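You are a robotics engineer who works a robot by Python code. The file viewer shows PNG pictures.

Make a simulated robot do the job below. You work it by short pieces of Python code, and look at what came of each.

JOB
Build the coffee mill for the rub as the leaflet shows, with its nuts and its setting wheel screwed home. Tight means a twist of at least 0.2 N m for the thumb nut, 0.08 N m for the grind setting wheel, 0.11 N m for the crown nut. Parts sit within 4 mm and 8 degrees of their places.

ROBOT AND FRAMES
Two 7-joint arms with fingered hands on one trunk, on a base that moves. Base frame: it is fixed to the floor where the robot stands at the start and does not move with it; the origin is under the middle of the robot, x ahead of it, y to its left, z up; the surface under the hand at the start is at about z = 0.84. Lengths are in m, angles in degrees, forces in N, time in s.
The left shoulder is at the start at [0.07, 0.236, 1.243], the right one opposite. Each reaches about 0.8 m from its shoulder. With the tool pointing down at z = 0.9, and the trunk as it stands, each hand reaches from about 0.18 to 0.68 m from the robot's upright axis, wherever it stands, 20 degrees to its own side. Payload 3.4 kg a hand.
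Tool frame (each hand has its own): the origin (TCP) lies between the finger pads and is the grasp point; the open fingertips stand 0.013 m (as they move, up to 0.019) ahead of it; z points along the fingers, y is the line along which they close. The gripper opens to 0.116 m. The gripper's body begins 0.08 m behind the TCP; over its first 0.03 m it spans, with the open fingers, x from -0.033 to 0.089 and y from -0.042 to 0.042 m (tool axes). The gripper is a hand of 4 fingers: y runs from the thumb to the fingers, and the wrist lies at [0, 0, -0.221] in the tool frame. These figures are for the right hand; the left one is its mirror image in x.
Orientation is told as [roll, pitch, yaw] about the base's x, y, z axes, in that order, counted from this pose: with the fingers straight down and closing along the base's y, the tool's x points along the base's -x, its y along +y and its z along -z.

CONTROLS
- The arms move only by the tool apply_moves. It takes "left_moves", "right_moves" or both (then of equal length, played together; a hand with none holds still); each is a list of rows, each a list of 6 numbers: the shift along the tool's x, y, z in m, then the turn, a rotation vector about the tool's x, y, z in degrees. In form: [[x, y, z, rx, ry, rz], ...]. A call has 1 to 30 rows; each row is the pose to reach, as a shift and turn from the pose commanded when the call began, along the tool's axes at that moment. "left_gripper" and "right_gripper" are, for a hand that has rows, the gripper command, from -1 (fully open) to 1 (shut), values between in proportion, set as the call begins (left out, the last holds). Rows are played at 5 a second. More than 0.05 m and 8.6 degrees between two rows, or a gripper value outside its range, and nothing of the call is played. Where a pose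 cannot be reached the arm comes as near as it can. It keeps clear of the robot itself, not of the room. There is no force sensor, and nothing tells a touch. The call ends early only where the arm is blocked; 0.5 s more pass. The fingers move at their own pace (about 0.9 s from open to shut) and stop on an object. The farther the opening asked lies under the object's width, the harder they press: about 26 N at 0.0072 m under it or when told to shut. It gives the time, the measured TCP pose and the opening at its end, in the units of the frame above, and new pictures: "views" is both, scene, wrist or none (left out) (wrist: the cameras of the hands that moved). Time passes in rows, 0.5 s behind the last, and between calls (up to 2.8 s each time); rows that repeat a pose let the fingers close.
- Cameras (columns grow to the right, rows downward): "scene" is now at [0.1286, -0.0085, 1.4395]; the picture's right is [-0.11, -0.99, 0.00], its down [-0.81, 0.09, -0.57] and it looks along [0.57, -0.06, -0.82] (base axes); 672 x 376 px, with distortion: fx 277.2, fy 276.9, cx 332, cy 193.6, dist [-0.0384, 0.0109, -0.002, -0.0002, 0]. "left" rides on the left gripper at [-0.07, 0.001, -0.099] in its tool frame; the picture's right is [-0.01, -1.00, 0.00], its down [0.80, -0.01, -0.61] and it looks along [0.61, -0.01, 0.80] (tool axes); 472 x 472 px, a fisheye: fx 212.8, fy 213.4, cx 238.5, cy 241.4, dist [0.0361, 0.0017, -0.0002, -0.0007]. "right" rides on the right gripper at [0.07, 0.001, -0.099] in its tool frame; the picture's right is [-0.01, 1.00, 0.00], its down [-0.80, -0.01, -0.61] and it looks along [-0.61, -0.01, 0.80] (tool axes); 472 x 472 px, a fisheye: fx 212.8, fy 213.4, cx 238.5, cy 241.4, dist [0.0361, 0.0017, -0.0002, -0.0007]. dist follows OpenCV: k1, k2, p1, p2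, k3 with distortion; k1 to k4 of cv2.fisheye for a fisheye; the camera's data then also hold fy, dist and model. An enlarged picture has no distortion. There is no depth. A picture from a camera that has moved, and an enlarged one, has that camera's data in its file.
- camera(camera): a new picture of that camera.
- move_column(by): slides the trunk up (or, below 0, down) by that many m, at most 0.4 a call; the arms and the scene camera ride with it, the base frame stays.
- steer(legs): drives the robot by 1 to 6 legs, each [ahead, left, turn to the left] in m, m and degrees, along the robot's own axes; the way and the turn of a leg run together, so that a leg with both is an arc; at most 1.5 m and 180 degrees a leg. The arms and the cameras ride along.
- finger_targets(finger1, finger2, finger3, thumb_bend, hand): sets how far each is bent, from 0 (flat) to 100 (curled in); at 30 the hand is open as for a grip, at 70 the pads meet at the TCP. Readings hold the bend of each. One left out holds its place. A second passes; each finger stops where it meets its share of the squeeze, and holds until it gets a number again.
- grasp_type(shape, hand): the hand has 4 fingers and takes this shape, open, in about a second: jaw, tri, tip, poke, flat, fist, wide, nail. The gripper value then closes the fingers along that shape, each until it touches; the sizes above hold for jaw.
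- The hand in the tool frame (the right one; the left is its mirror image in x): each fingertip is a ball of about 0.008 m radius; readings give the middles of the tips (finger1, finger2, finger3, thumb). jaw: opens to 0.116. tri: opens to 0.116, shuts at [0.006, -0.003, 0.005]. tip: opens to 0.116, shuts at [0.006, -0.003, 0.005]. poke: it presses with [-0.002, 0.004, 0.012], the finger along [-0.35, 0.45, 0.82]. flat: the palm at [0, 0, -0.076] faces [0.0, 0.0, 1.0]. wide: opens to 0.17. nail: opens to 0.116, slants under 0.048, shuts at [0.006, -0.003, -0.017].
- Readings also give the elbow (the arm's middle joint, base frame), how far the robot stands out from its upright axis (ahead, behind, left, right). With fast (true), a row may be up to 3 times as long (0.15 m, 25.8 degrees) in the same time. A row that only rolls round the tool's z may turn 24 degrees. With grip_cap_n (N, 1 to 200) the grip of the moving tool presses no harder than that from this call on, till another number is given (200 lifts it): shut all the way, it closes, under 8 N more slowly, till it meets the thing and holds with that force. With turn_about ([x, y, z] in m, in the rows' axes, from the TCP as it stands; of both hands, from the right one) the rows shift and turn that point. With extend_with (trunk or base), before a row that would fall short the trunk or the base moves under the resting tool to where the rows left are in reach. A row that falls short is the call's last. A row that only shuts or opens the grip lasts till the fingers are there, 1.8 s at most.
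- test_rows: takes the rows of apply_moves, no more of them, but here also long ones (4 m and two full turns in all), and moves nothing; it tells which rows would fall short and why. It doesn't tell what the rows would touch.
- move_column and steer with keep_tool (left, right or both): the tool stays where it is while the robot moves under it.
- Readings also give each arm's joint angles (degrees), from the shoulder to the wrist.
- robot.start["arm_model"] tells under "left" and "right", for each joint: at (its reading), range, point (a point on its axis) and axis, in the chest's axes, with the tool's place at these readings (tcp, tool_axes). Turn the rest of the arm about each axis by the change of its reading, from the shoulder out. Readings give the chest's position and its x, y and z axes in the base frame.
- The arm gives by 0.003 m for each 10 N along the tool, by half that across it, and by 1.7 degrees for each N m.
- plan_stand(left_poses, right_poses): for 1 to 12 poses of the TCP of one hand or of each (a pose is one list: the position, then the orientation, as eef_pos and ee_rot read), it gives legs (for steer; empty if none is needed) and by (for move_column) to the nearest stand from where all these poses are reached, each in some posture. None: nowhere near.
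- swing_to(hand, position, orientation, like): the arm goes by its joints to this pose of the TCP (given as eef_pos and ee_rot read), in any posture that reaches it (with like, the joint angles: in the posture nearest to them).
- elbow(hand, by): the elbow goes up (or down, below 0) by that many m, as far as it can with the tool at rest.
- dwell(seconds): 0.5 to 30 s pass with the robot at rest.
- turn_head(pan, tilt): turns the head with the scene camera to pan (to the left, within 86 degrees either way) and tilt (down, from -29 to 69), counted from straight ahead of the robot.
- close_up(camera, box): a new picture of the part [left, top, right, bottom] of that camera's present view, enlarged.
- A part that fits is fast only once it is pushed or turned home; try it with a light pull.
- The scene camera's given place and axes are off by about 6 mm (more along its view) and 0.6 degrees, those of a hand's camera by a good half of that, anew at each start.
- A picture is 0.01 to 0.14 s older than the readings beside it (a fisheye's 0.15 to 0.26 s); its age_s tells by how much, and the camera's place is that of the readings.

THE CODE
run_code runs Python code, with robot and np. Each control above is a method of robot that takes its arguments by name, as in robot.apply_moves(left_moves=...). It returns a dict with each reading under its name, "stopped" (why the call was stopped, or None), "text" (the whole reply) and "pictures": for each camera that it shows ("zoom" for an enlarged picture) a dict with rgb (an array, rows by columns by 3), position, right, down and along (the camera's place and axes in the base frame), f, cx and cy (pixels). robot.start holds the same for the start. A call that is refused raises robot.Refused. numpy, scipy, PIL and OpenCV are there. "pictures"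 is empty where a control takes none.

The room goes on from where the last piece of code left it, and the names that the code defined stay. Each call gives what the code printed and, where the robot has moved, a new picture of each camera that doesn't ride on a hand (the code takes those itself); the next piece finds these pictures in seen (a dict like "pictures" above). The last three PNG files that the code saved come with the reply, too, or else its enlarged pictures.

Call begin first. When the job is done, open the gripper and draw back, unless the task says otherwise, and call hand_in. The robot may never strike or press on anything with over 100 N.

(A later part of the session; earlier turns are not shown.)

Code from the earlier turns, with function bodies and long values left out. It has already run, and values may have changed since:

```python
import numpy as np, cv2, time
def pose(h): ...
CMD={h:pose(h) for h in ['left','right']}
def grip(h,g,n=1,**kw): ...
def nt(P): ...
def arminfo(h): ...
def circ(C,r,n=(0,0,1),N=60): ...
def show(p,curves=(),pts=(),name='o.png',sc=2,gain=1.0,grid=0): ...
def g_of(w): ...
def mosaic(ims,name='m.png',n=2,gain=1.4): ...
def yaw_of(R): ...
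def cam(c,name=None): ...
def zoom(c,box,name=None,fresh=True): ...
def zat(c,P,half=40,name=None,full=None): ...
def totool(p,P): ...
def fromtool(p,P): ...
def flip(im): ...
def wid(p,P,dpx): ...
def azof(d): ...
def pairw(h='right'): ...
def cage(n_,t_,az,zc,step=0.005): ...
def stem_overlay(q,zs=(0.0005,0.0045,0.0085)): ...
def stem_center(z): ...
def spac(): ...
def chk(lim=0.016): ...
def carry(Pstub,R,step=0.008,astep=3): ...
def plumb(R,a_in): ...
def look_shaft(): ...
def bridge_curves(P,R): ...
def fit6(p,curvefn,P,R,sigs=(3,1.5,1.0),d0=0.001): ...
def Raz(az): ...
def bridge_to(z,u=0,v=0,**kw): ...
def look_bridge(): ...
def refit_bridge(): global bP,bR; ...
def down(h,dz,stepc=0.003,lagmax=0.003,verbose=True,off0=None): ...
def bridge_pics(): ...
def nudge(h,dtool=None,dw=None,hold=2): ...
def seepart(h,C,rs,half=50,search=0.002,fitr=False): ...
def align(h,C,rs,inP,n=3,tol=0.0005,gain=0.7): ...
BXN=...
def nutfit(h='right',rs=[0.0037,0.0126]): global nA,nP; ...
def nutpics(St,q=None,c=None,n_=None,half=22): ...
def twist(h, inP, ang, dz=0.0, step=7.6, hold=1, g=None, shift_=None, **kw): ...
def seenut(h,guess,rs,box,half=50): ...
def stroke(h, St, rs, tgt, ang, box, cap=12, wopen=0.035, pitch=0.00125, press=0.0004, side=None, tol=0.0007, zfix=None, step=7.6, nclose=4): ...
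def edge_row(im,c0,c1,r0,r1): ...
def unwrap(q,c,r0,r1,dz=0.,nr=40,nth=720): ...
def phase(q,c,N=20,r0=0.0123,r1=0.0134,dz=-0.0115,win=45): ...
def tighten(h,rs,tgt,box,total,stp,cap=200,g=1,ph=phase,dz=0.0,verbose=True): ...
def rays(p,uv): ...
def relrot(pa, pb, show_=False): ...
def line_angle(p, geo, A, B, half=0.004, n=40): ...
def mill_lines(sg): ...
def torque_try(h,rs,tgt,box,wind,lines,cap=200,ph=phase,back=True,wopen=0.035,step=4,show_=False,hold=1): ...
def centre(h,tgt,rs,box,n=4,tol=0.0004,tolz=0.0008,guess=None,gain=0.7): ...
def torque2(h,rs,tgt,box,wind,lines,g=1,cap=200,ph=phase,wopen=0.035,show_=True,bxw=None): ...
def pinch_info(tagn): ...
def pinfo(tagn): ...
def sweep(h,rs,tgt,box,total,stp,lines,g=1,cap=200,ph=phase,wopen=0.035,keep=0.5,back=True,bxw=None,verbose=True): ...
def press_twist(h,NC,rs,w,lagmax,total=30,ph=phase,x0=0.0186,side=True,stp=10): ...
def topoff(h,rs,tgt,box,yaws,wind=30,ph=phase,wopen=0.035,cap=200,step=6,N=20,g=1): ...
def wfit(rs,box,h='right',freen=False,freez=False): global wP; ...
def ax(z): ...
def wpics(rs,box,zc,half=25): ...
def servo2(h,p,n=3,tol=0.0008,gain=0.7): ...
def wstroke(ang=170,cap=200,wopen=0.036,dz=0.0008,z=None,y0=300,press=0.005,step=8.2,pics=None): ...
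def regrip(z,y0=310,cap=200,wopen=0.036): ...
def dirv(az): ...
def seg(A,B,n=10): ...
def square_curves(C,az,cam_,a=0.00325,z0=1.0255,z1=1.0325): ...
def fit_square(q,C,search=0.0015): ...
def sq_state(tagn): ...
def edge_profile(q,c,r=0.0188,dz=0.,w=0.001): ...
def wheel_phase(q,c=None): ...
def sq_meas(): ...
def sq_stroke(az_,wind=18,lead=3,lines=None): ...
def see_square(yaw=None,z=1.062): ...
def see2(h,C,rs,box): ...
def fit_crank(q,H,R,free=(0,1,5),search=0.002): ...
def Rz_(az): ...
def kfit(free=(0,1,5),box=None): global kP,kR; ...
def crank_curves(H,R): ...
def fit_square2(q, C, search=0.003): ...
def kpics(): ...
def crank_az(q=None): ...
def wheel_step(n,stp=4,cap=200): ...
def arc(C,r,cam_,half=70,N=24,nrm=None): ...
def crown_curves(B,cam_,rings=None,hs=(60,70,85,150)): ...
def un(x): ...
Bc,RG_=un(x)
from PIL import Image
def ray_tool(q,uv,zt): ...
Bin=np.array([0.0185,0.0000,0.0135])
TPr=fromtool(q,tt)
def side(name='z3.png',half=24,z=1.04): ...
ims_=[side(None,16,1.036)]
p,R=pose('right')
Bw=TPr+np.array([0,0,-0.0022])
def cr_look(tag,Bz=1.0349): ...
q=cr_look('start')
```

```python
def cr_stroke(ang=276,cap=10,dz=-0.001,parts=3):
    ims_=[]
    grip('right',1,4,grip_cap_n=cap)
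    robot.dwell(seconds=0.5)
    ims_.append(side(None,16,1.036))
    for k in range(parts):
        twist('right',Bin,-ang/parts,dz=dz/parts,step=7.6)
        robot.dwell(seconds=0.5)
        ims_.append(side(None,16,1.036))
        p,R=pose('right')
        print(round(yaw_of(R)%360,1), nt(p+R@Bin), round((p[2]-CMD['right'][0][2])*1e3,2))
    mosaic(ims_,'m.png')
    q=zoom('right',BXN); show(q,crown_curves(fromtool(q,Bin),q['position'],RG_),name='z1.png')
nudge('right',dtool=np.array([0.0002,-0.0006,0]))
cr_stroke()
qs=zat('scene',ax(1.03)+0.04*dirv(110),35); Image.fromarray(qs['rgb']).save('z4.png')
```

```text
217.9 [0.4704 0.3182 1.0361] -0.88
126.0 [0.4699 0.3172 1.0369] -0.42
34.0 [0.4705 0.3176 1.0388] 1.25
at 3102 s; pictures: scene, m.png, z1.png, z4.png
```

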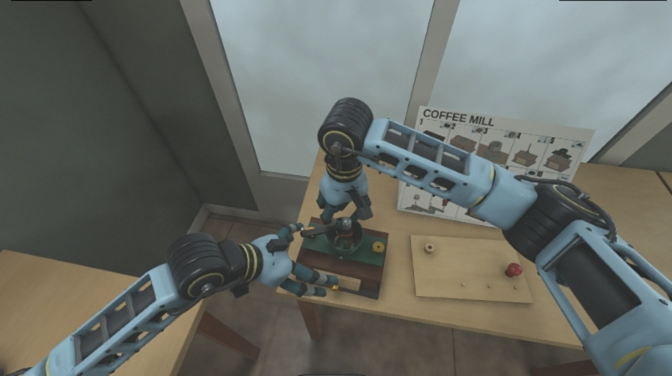

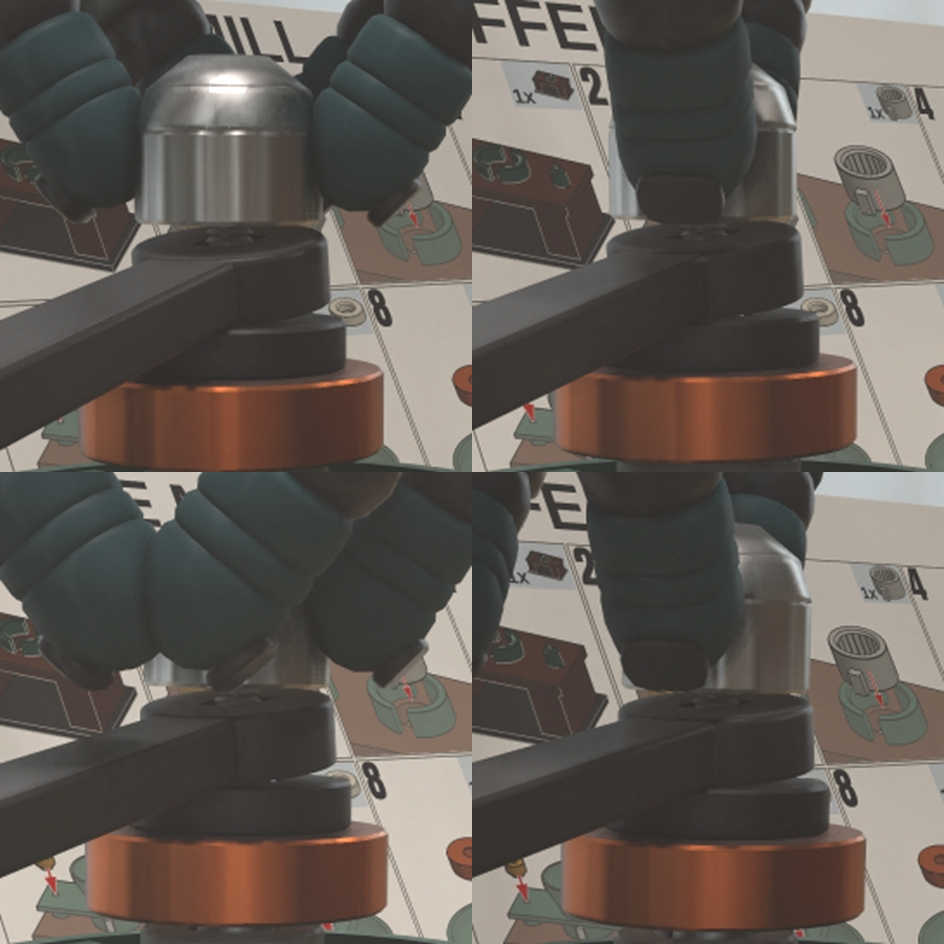

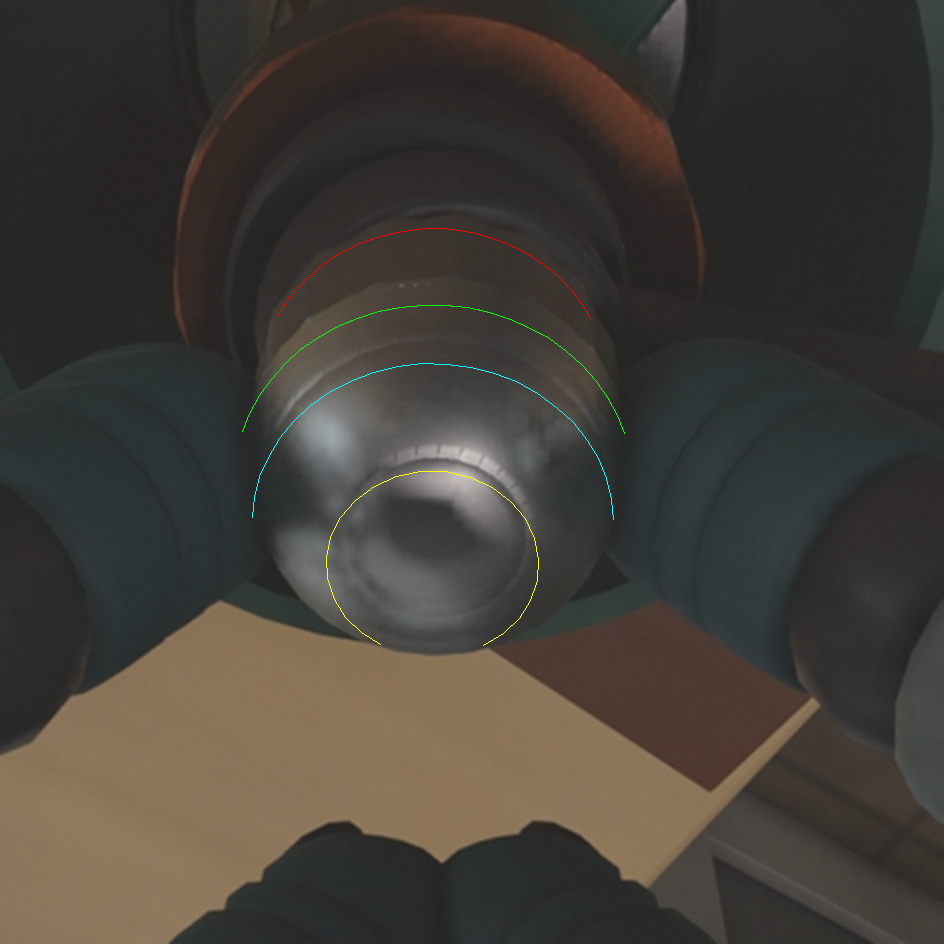

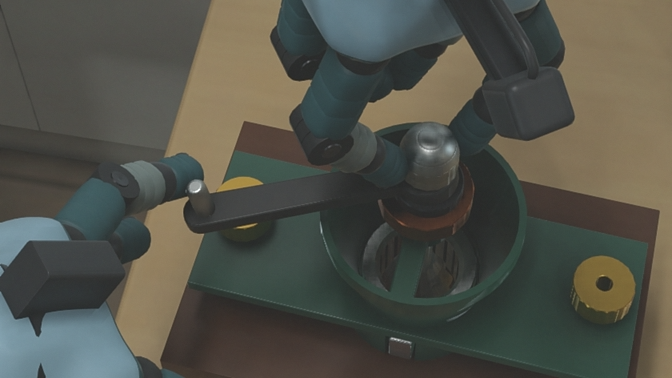

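```python
def cr_back(z,ang=276):
    grip('right',g_of(0.036),3)
    p,R=CMD['right']; P=p+R@Bin
    nudge('right',dw=np.array([0,0,1.0368-P[2]]))
    twist('right',Bin,ang/2,step=7.6,hold=0); twist('right',Bin,ang/2,step=7.6)
    p,R=CMD['right']; P=p+R@Bin
    nudge('right',dw=np.array([0,0,z-P[2]]))
cr_back(1.0355)
q=cr_look('start',1.0339)
show(q,name='z2.png')
cr_stroke(dz=0.001)
qs=zat('scene',ax(1.03)+0.04*dirv(110),35); Image.fromarray(qs['rgb']).save('z4.png')
```

```text
start -50.3 [0.4685 0.3178 1.0366] [0.4702 0.3185 1.0355]
nut in tool [0.0176 0.0013 0.0158]
218.0 [0.4695 0.3179 1.0355] 0.33
125.9 [0.4708 0.3166 1.0336] -1.23
34.3 [0.4698 0.3184 1.0344] -0.1
at 3129 s; pictures: scene, m.png, z1.png, z4.png
```

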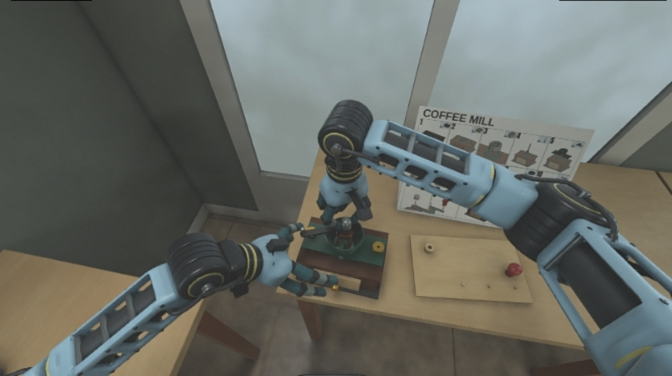

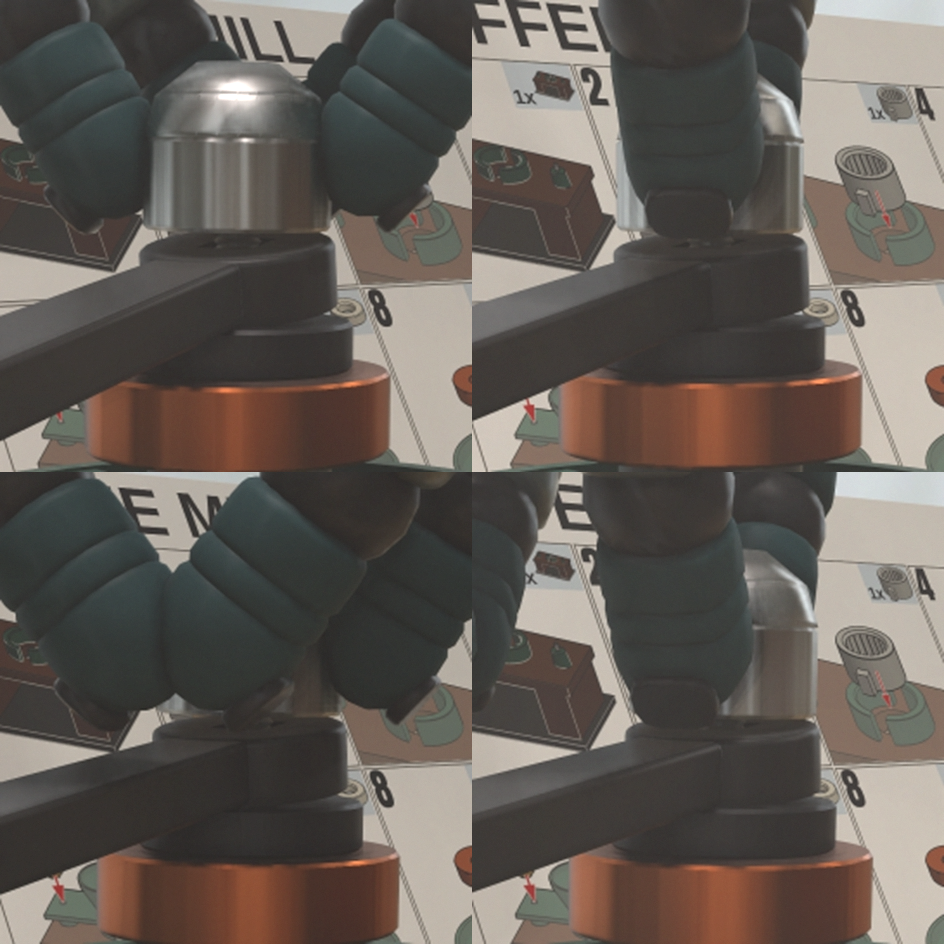

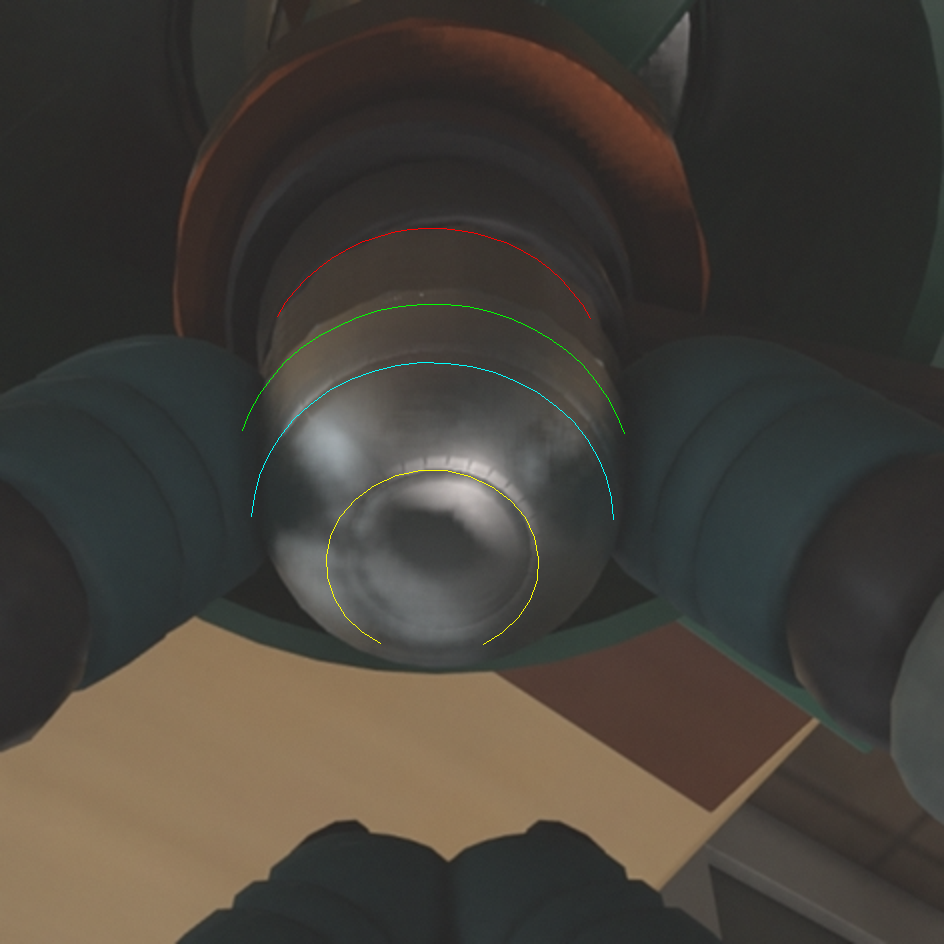

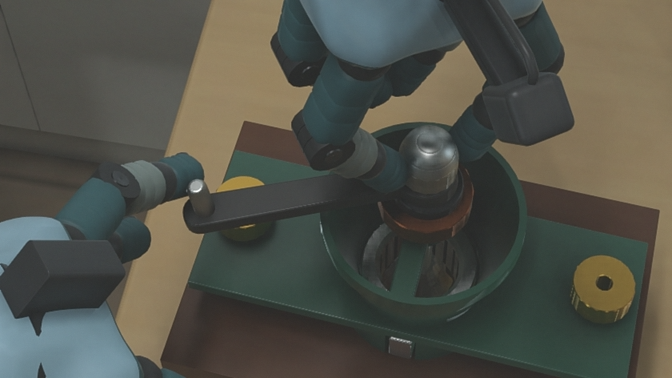

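```python
grip('right',g_of(0.036),3)
nudge('left',dw=np.array([0,0,0.006]))
cr_back(1.0355)
q=cr_look('start',1.033)
side('z3.png',16,1.036)
ql=cam('left'); 
qz=zat('left',ax(1.04)+0.0875*dirv(108),45); Image.fromarray(flip(qz['rgb'])).resize((944,944),Image.BICUBIC).save('z4.png')
```

```text
start -49.8 [0.4698 0.3165 1.0378] [0.4702 0.3185 1.0355]
nut in tool [0.0188 0.0016 0.0171]
at 3146 s; pictures: scene, z1.png, z3.png, z4.png
```

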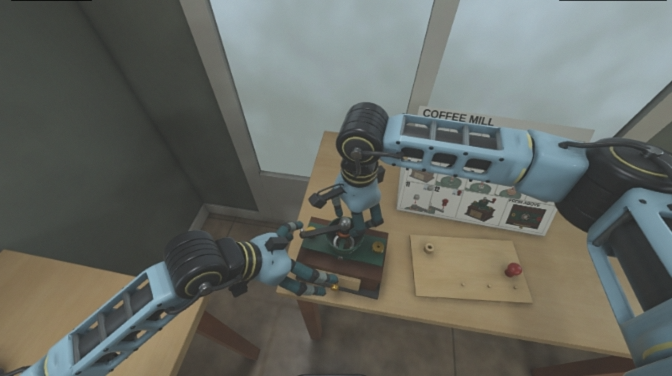

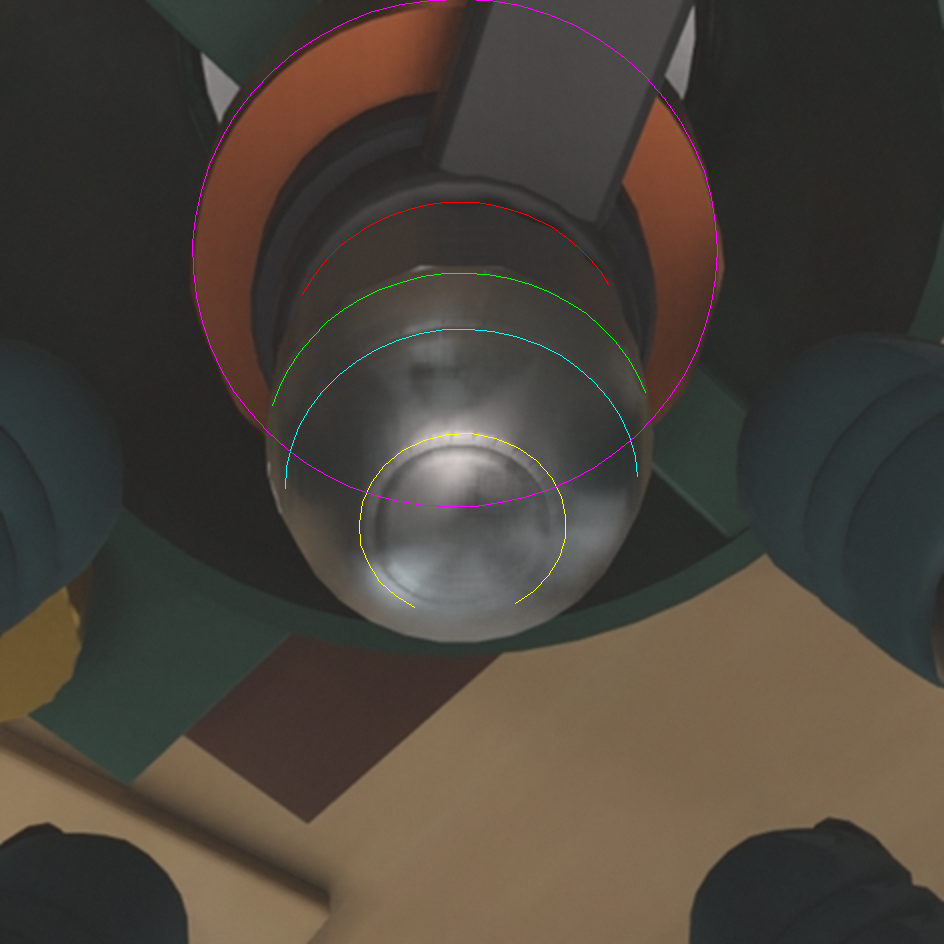

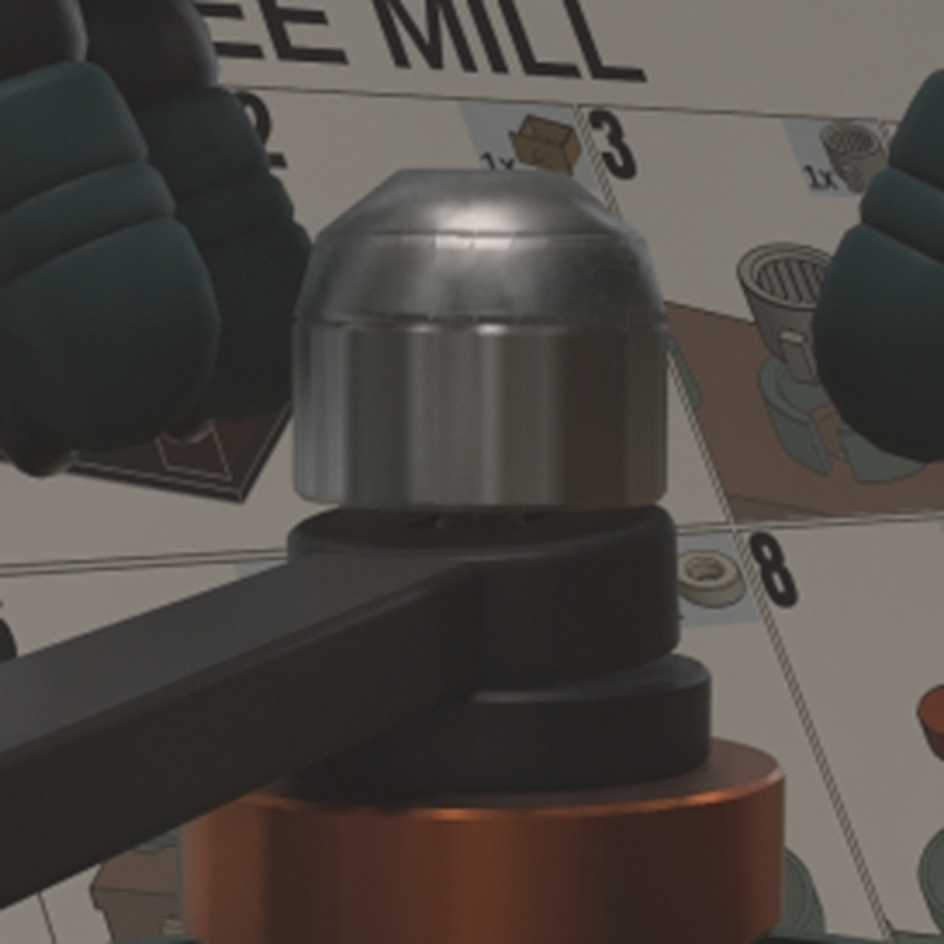

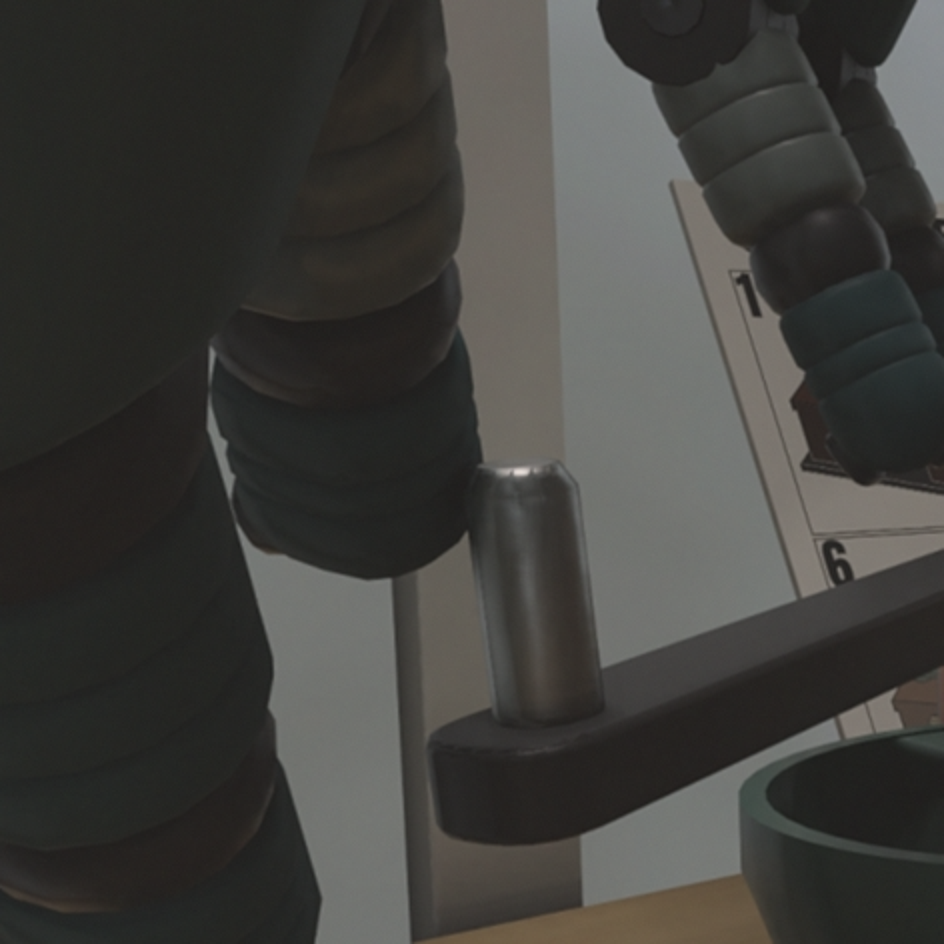

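```python
nudge('right',dtool=np.array([0.0002,0.0008,0]))
cr_stroke(dz=0.0008)
import shutil; shutil.copy('m.png','m0.png')
cr_back(1.035)
q=cr_look('start',1.032)
show(q,name='z2.png',sc=1)
cr_stroke(dz=0.0008)
Image.open('m0.png').save('m0.png'); Image.open('m.png').save('m.png'); Image.open('z1.png').save('z1.png')
```

```text
217.9 [0.4683 0.3179 1.0346] -0.63
126.1 [0.4702 0.3182 1.0359] 0.83
34.1 [0.4705 0.3187 1.0347] 0.1
start -50.1 [0.4695 0.3175 1.0346] [0.4707 0.3191 1.035 ]
nut in tool [0.0181 0.0012 0.0158]
218.2 [0.4705 0.3174 1.0345] -0.23
126.0 [0.47   0.3186 1.0329] -1.67
34.2 [0.4707 0.3178 1.0343] 0.2
at 3191 s; pictures: scene, m0.png, m.png, z1.png
```

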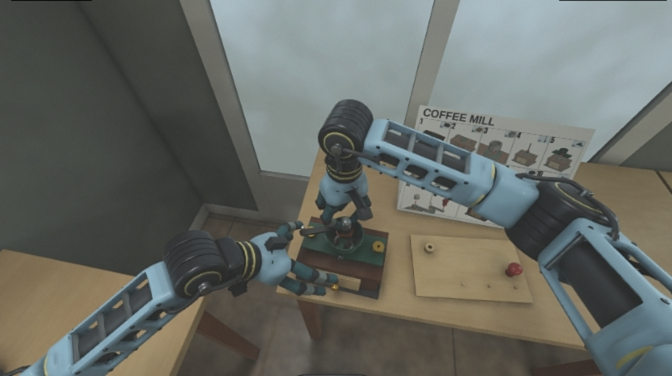

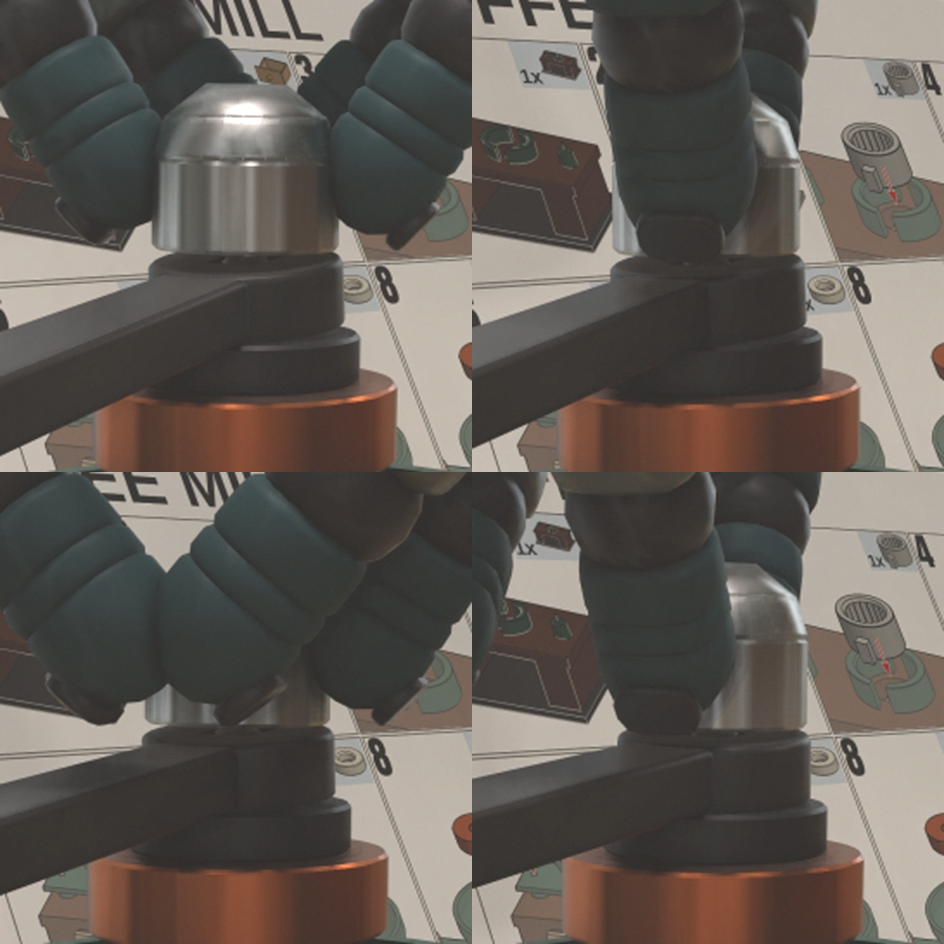

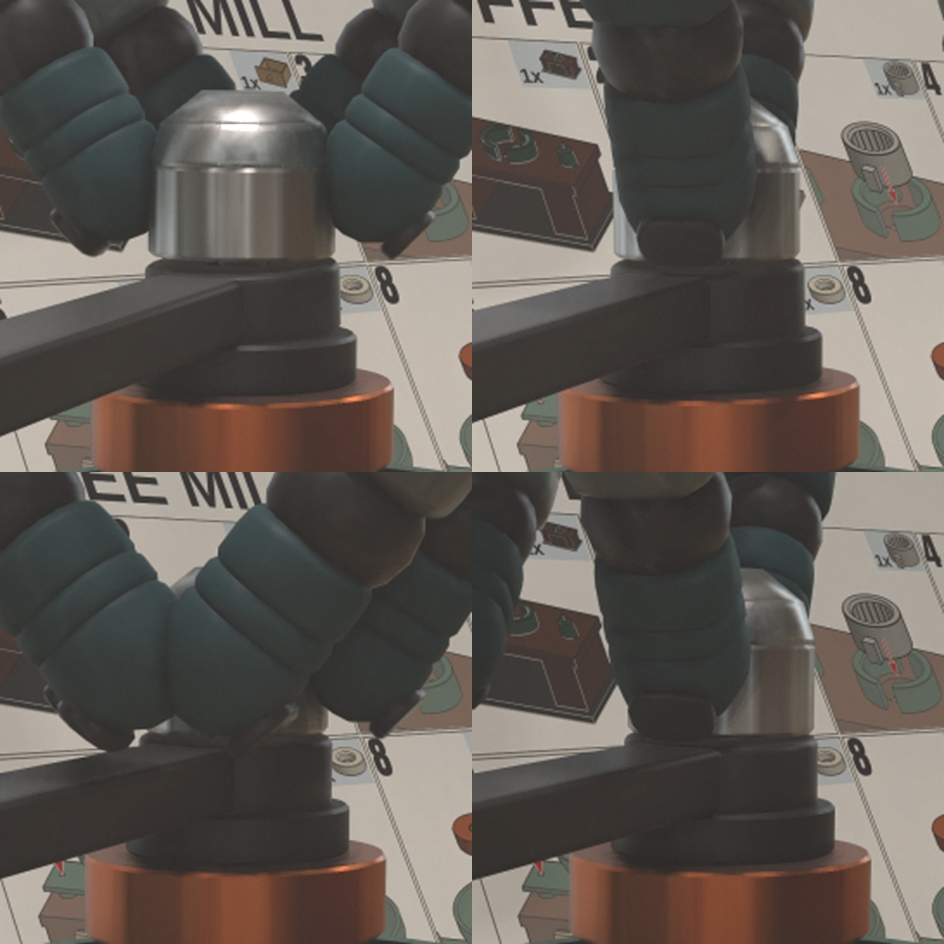

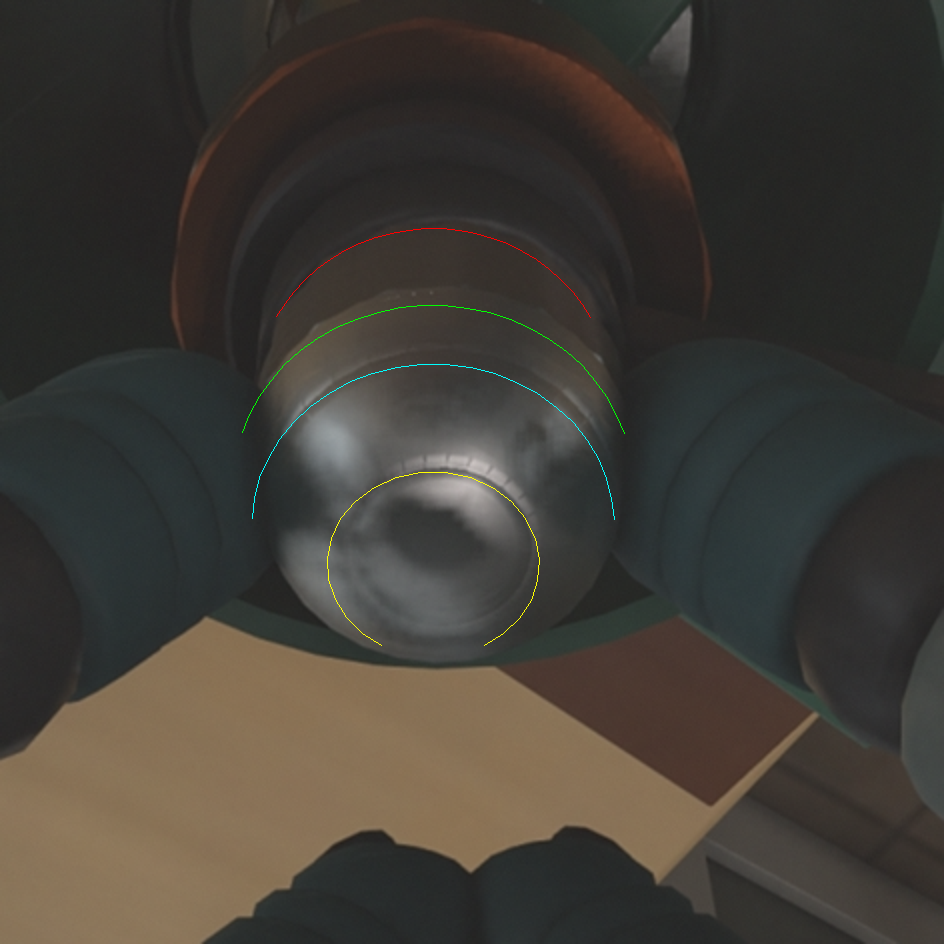

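```python
cr_back(1.0355)
q=cr_look('start',1.0305)
side('z3.png',16,1.033)
qz=zat('left',ax(1.04)+0.0875*dirv(108),45); Image.fromarray(flip(qz['rgb'])).resize((944,944),Image.BICUBIC).save('z4.png')
```

```text
start -50.0 [0.4691 0.3189 1.037 ] [0.4707 0.3191 1.0355]
nut in tool [ 0.0172 -0.      0.02  ]
at 3205 s; pictures: scene, z1.png, z3.png, z4.png
```

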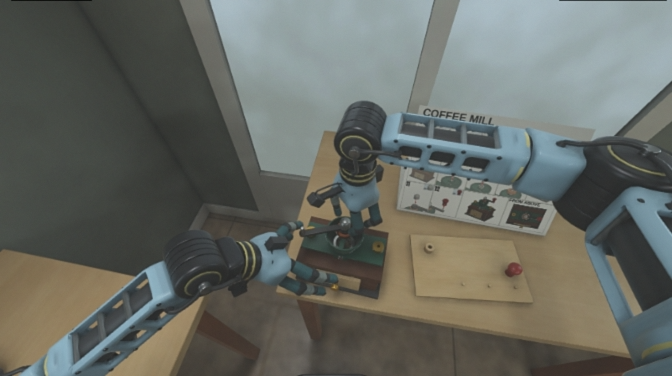

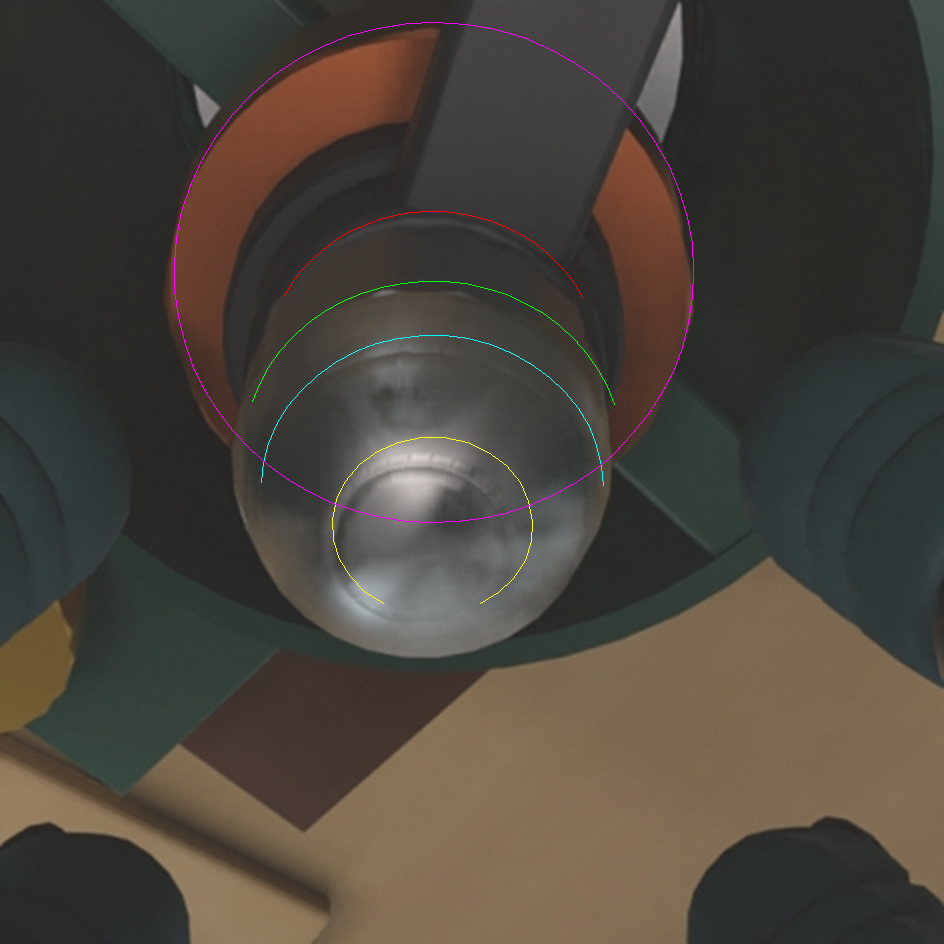

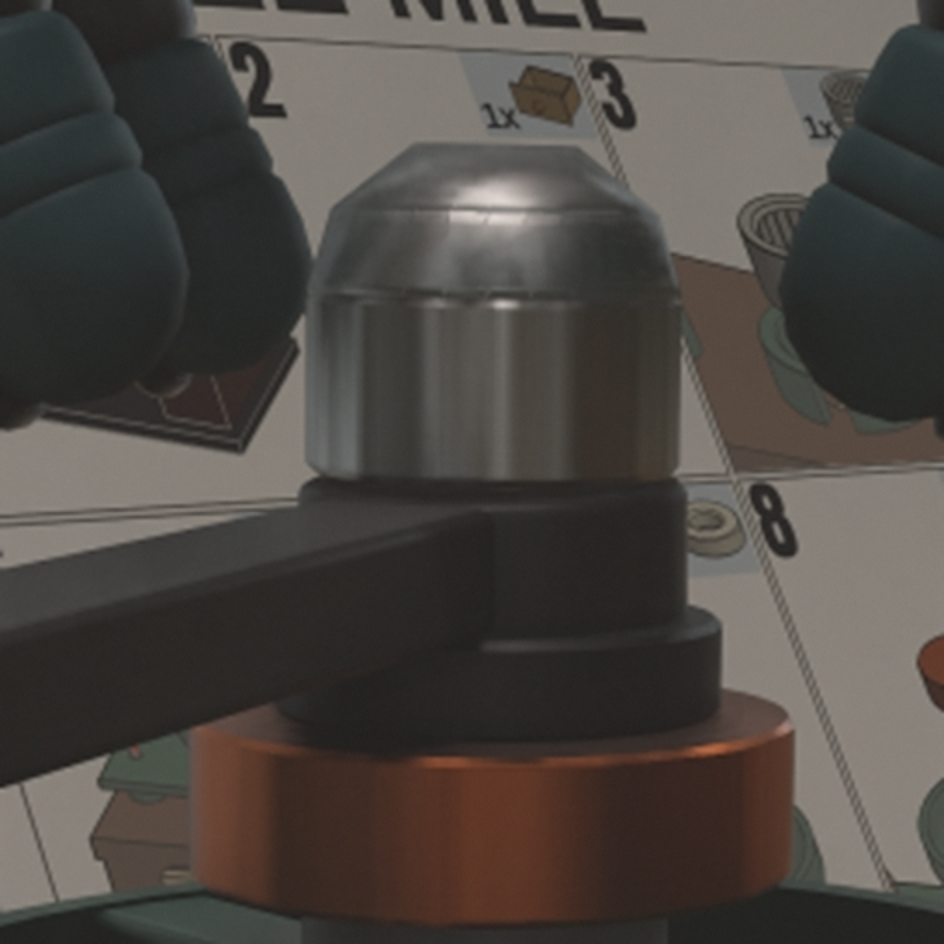

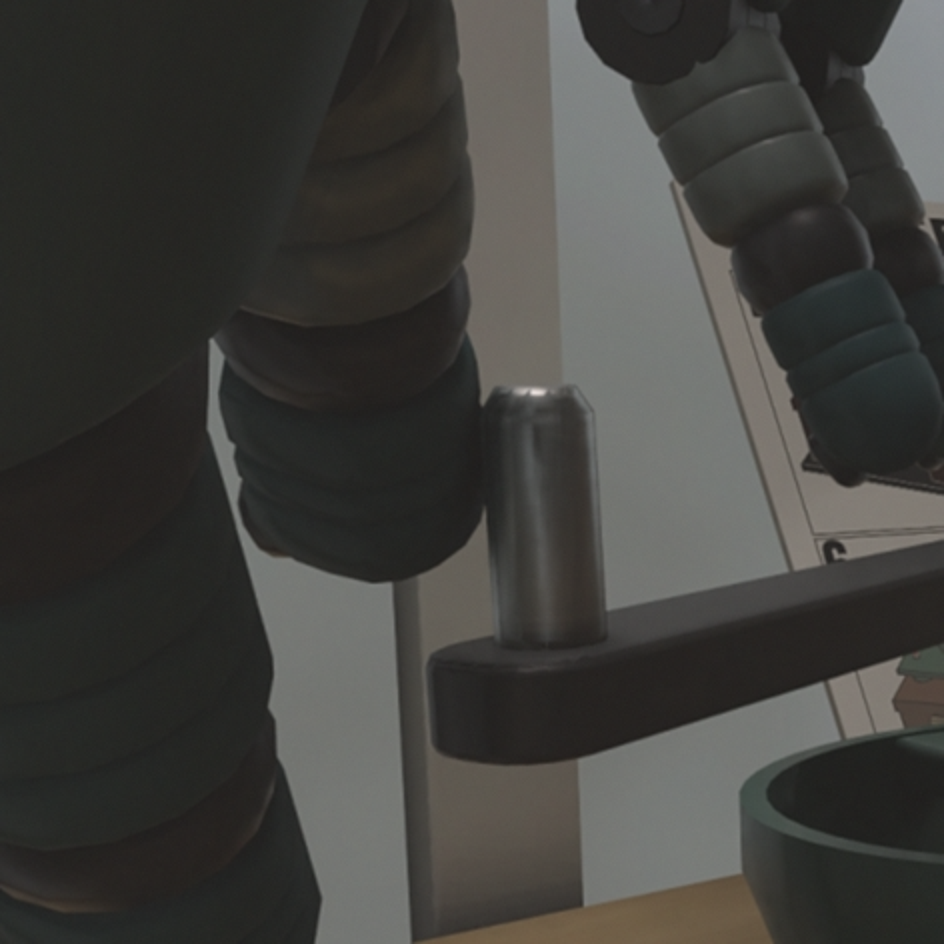

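```python
def pinpic():
    qz=zat('left',ax(1.04)+0.0875*dirv(108),45); return flip(qz['rgb'])
def cr_short(cap,ang=80,z=1.032,dz=0.0002,step=6):
    out=[]
    p,R=CMD['right']; P=p+R@Bin
    nudge('right',dw=np.array([0,0,z-P[2]]))
    grip('right',1,4,grip_cap_n=cap)
    twist('right',Bin,-ang,dz=dz,step=step)
    robot.dwell(seconds=0.6)
    p,R=pose('right'); y1=yaw_of(R)%360
    out=[side(None,16,1.033),pinpic(),zoom('right',BXN)['rgb']]
    grip('right',g_of(0.036),3)
    robot.dwell(seconds=0.5)
    y2=yaw_of(pose('right')[1])%360
    print('loaded',round(y1,2),'released',round(y2,2),'cmd',round(yaw_of(CMD['right'][1])%360,2))
    twist('right',Bin,ang,step=7.6)
    return out
twist('right',Bin,15)
A=[]
for k in range(3):
    A+=cr_short(10)
mosaic(A,'m.png',n=3)
```

```text
loaded 245.06 released 245.06 cmd 245.0
loaded 244.86 released 244.86 cmd 245.0
loaded 244.86 released 244.96 cmd 245.0
at 3244 s; pictures: scene, m.png
```

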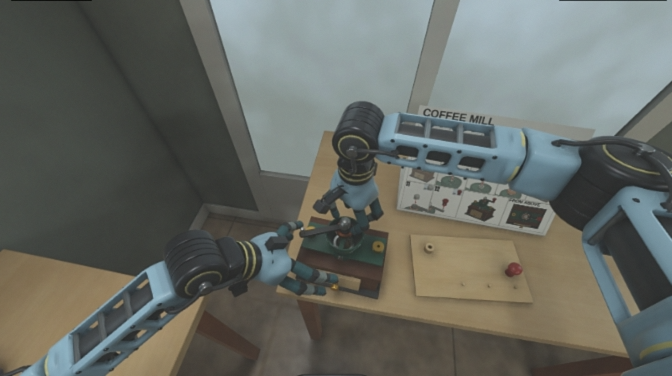

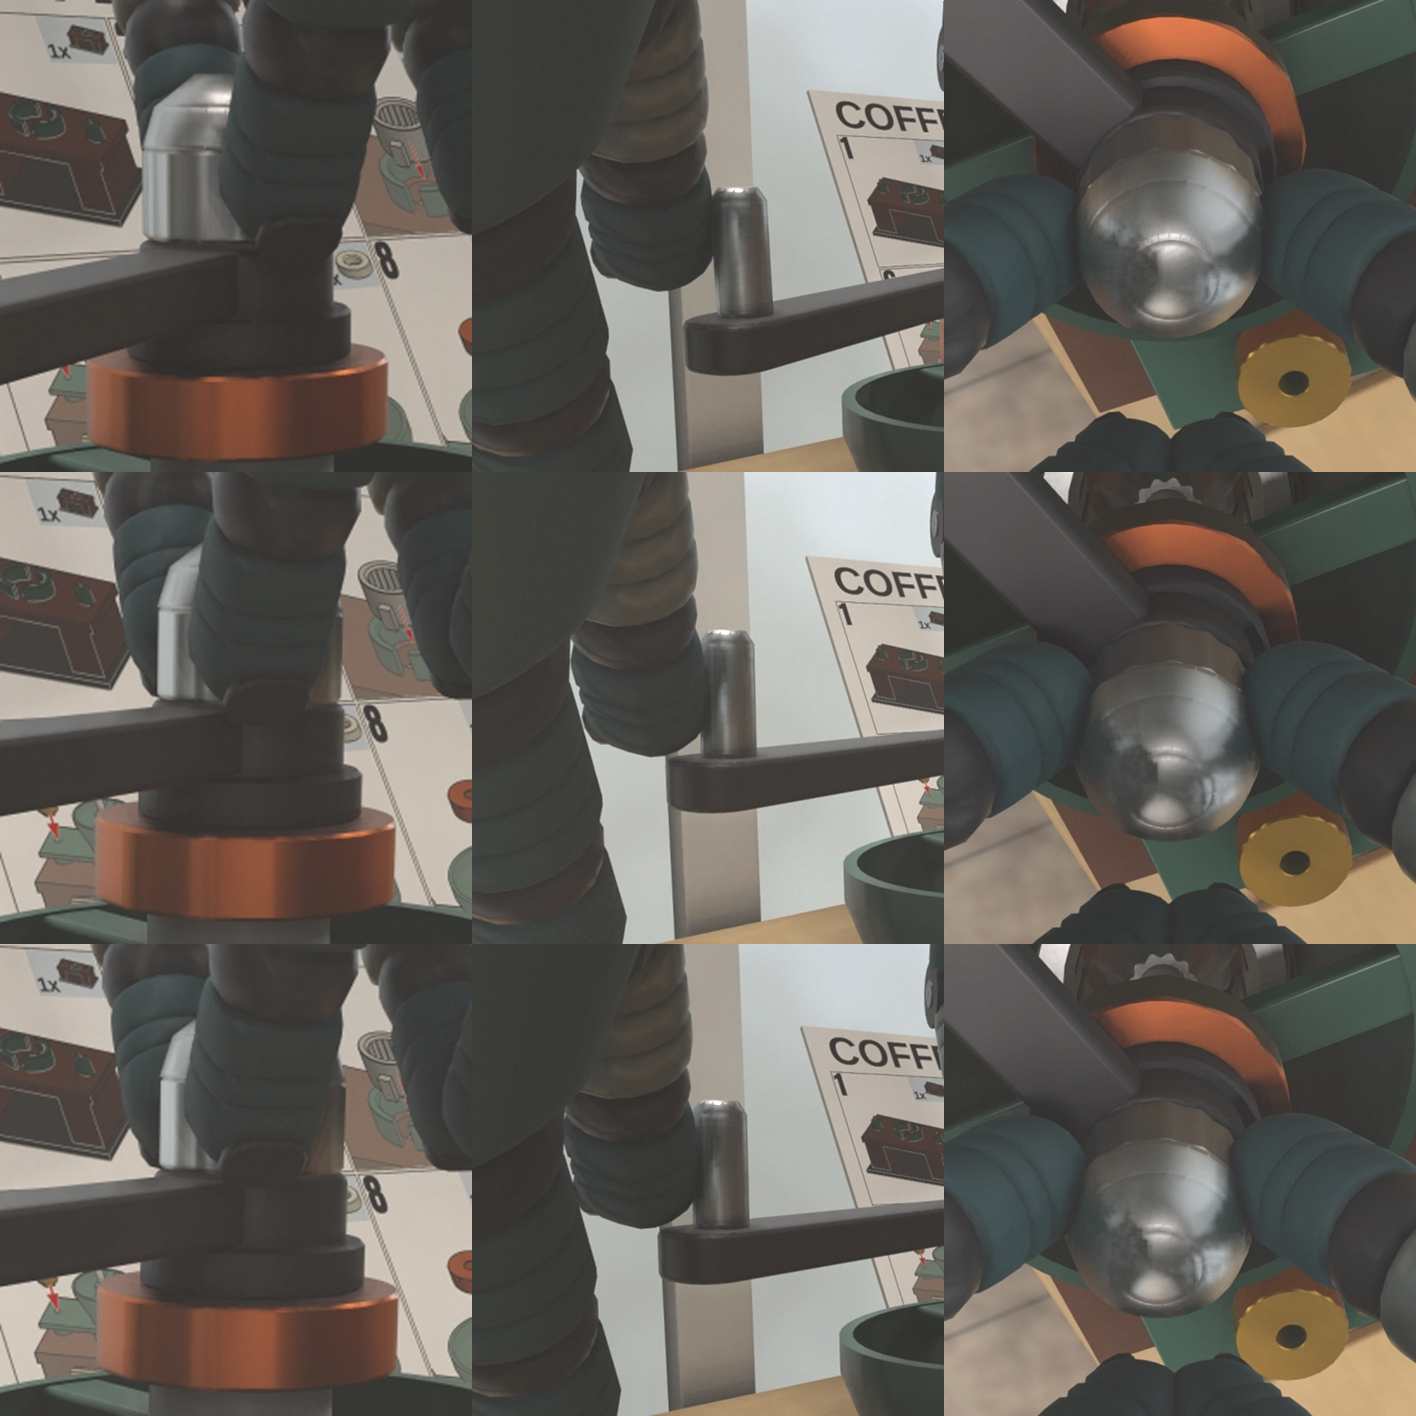

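```python
twist('right',Bin,-25)
q=cr_look('start',1.0305)
side('z3.png',16,1.033)
Image.fromarray(pinpic()).save('z4.png')
```

```text
start -59.9 [0.4705 0.3195 1.0317] [0.4707 0.3191 1.0318]
nut in tool [ 0.0173 -0.0007  0.0149]
at 3246 s; pictures: scene, z1.png, z3.png, z4.png
```

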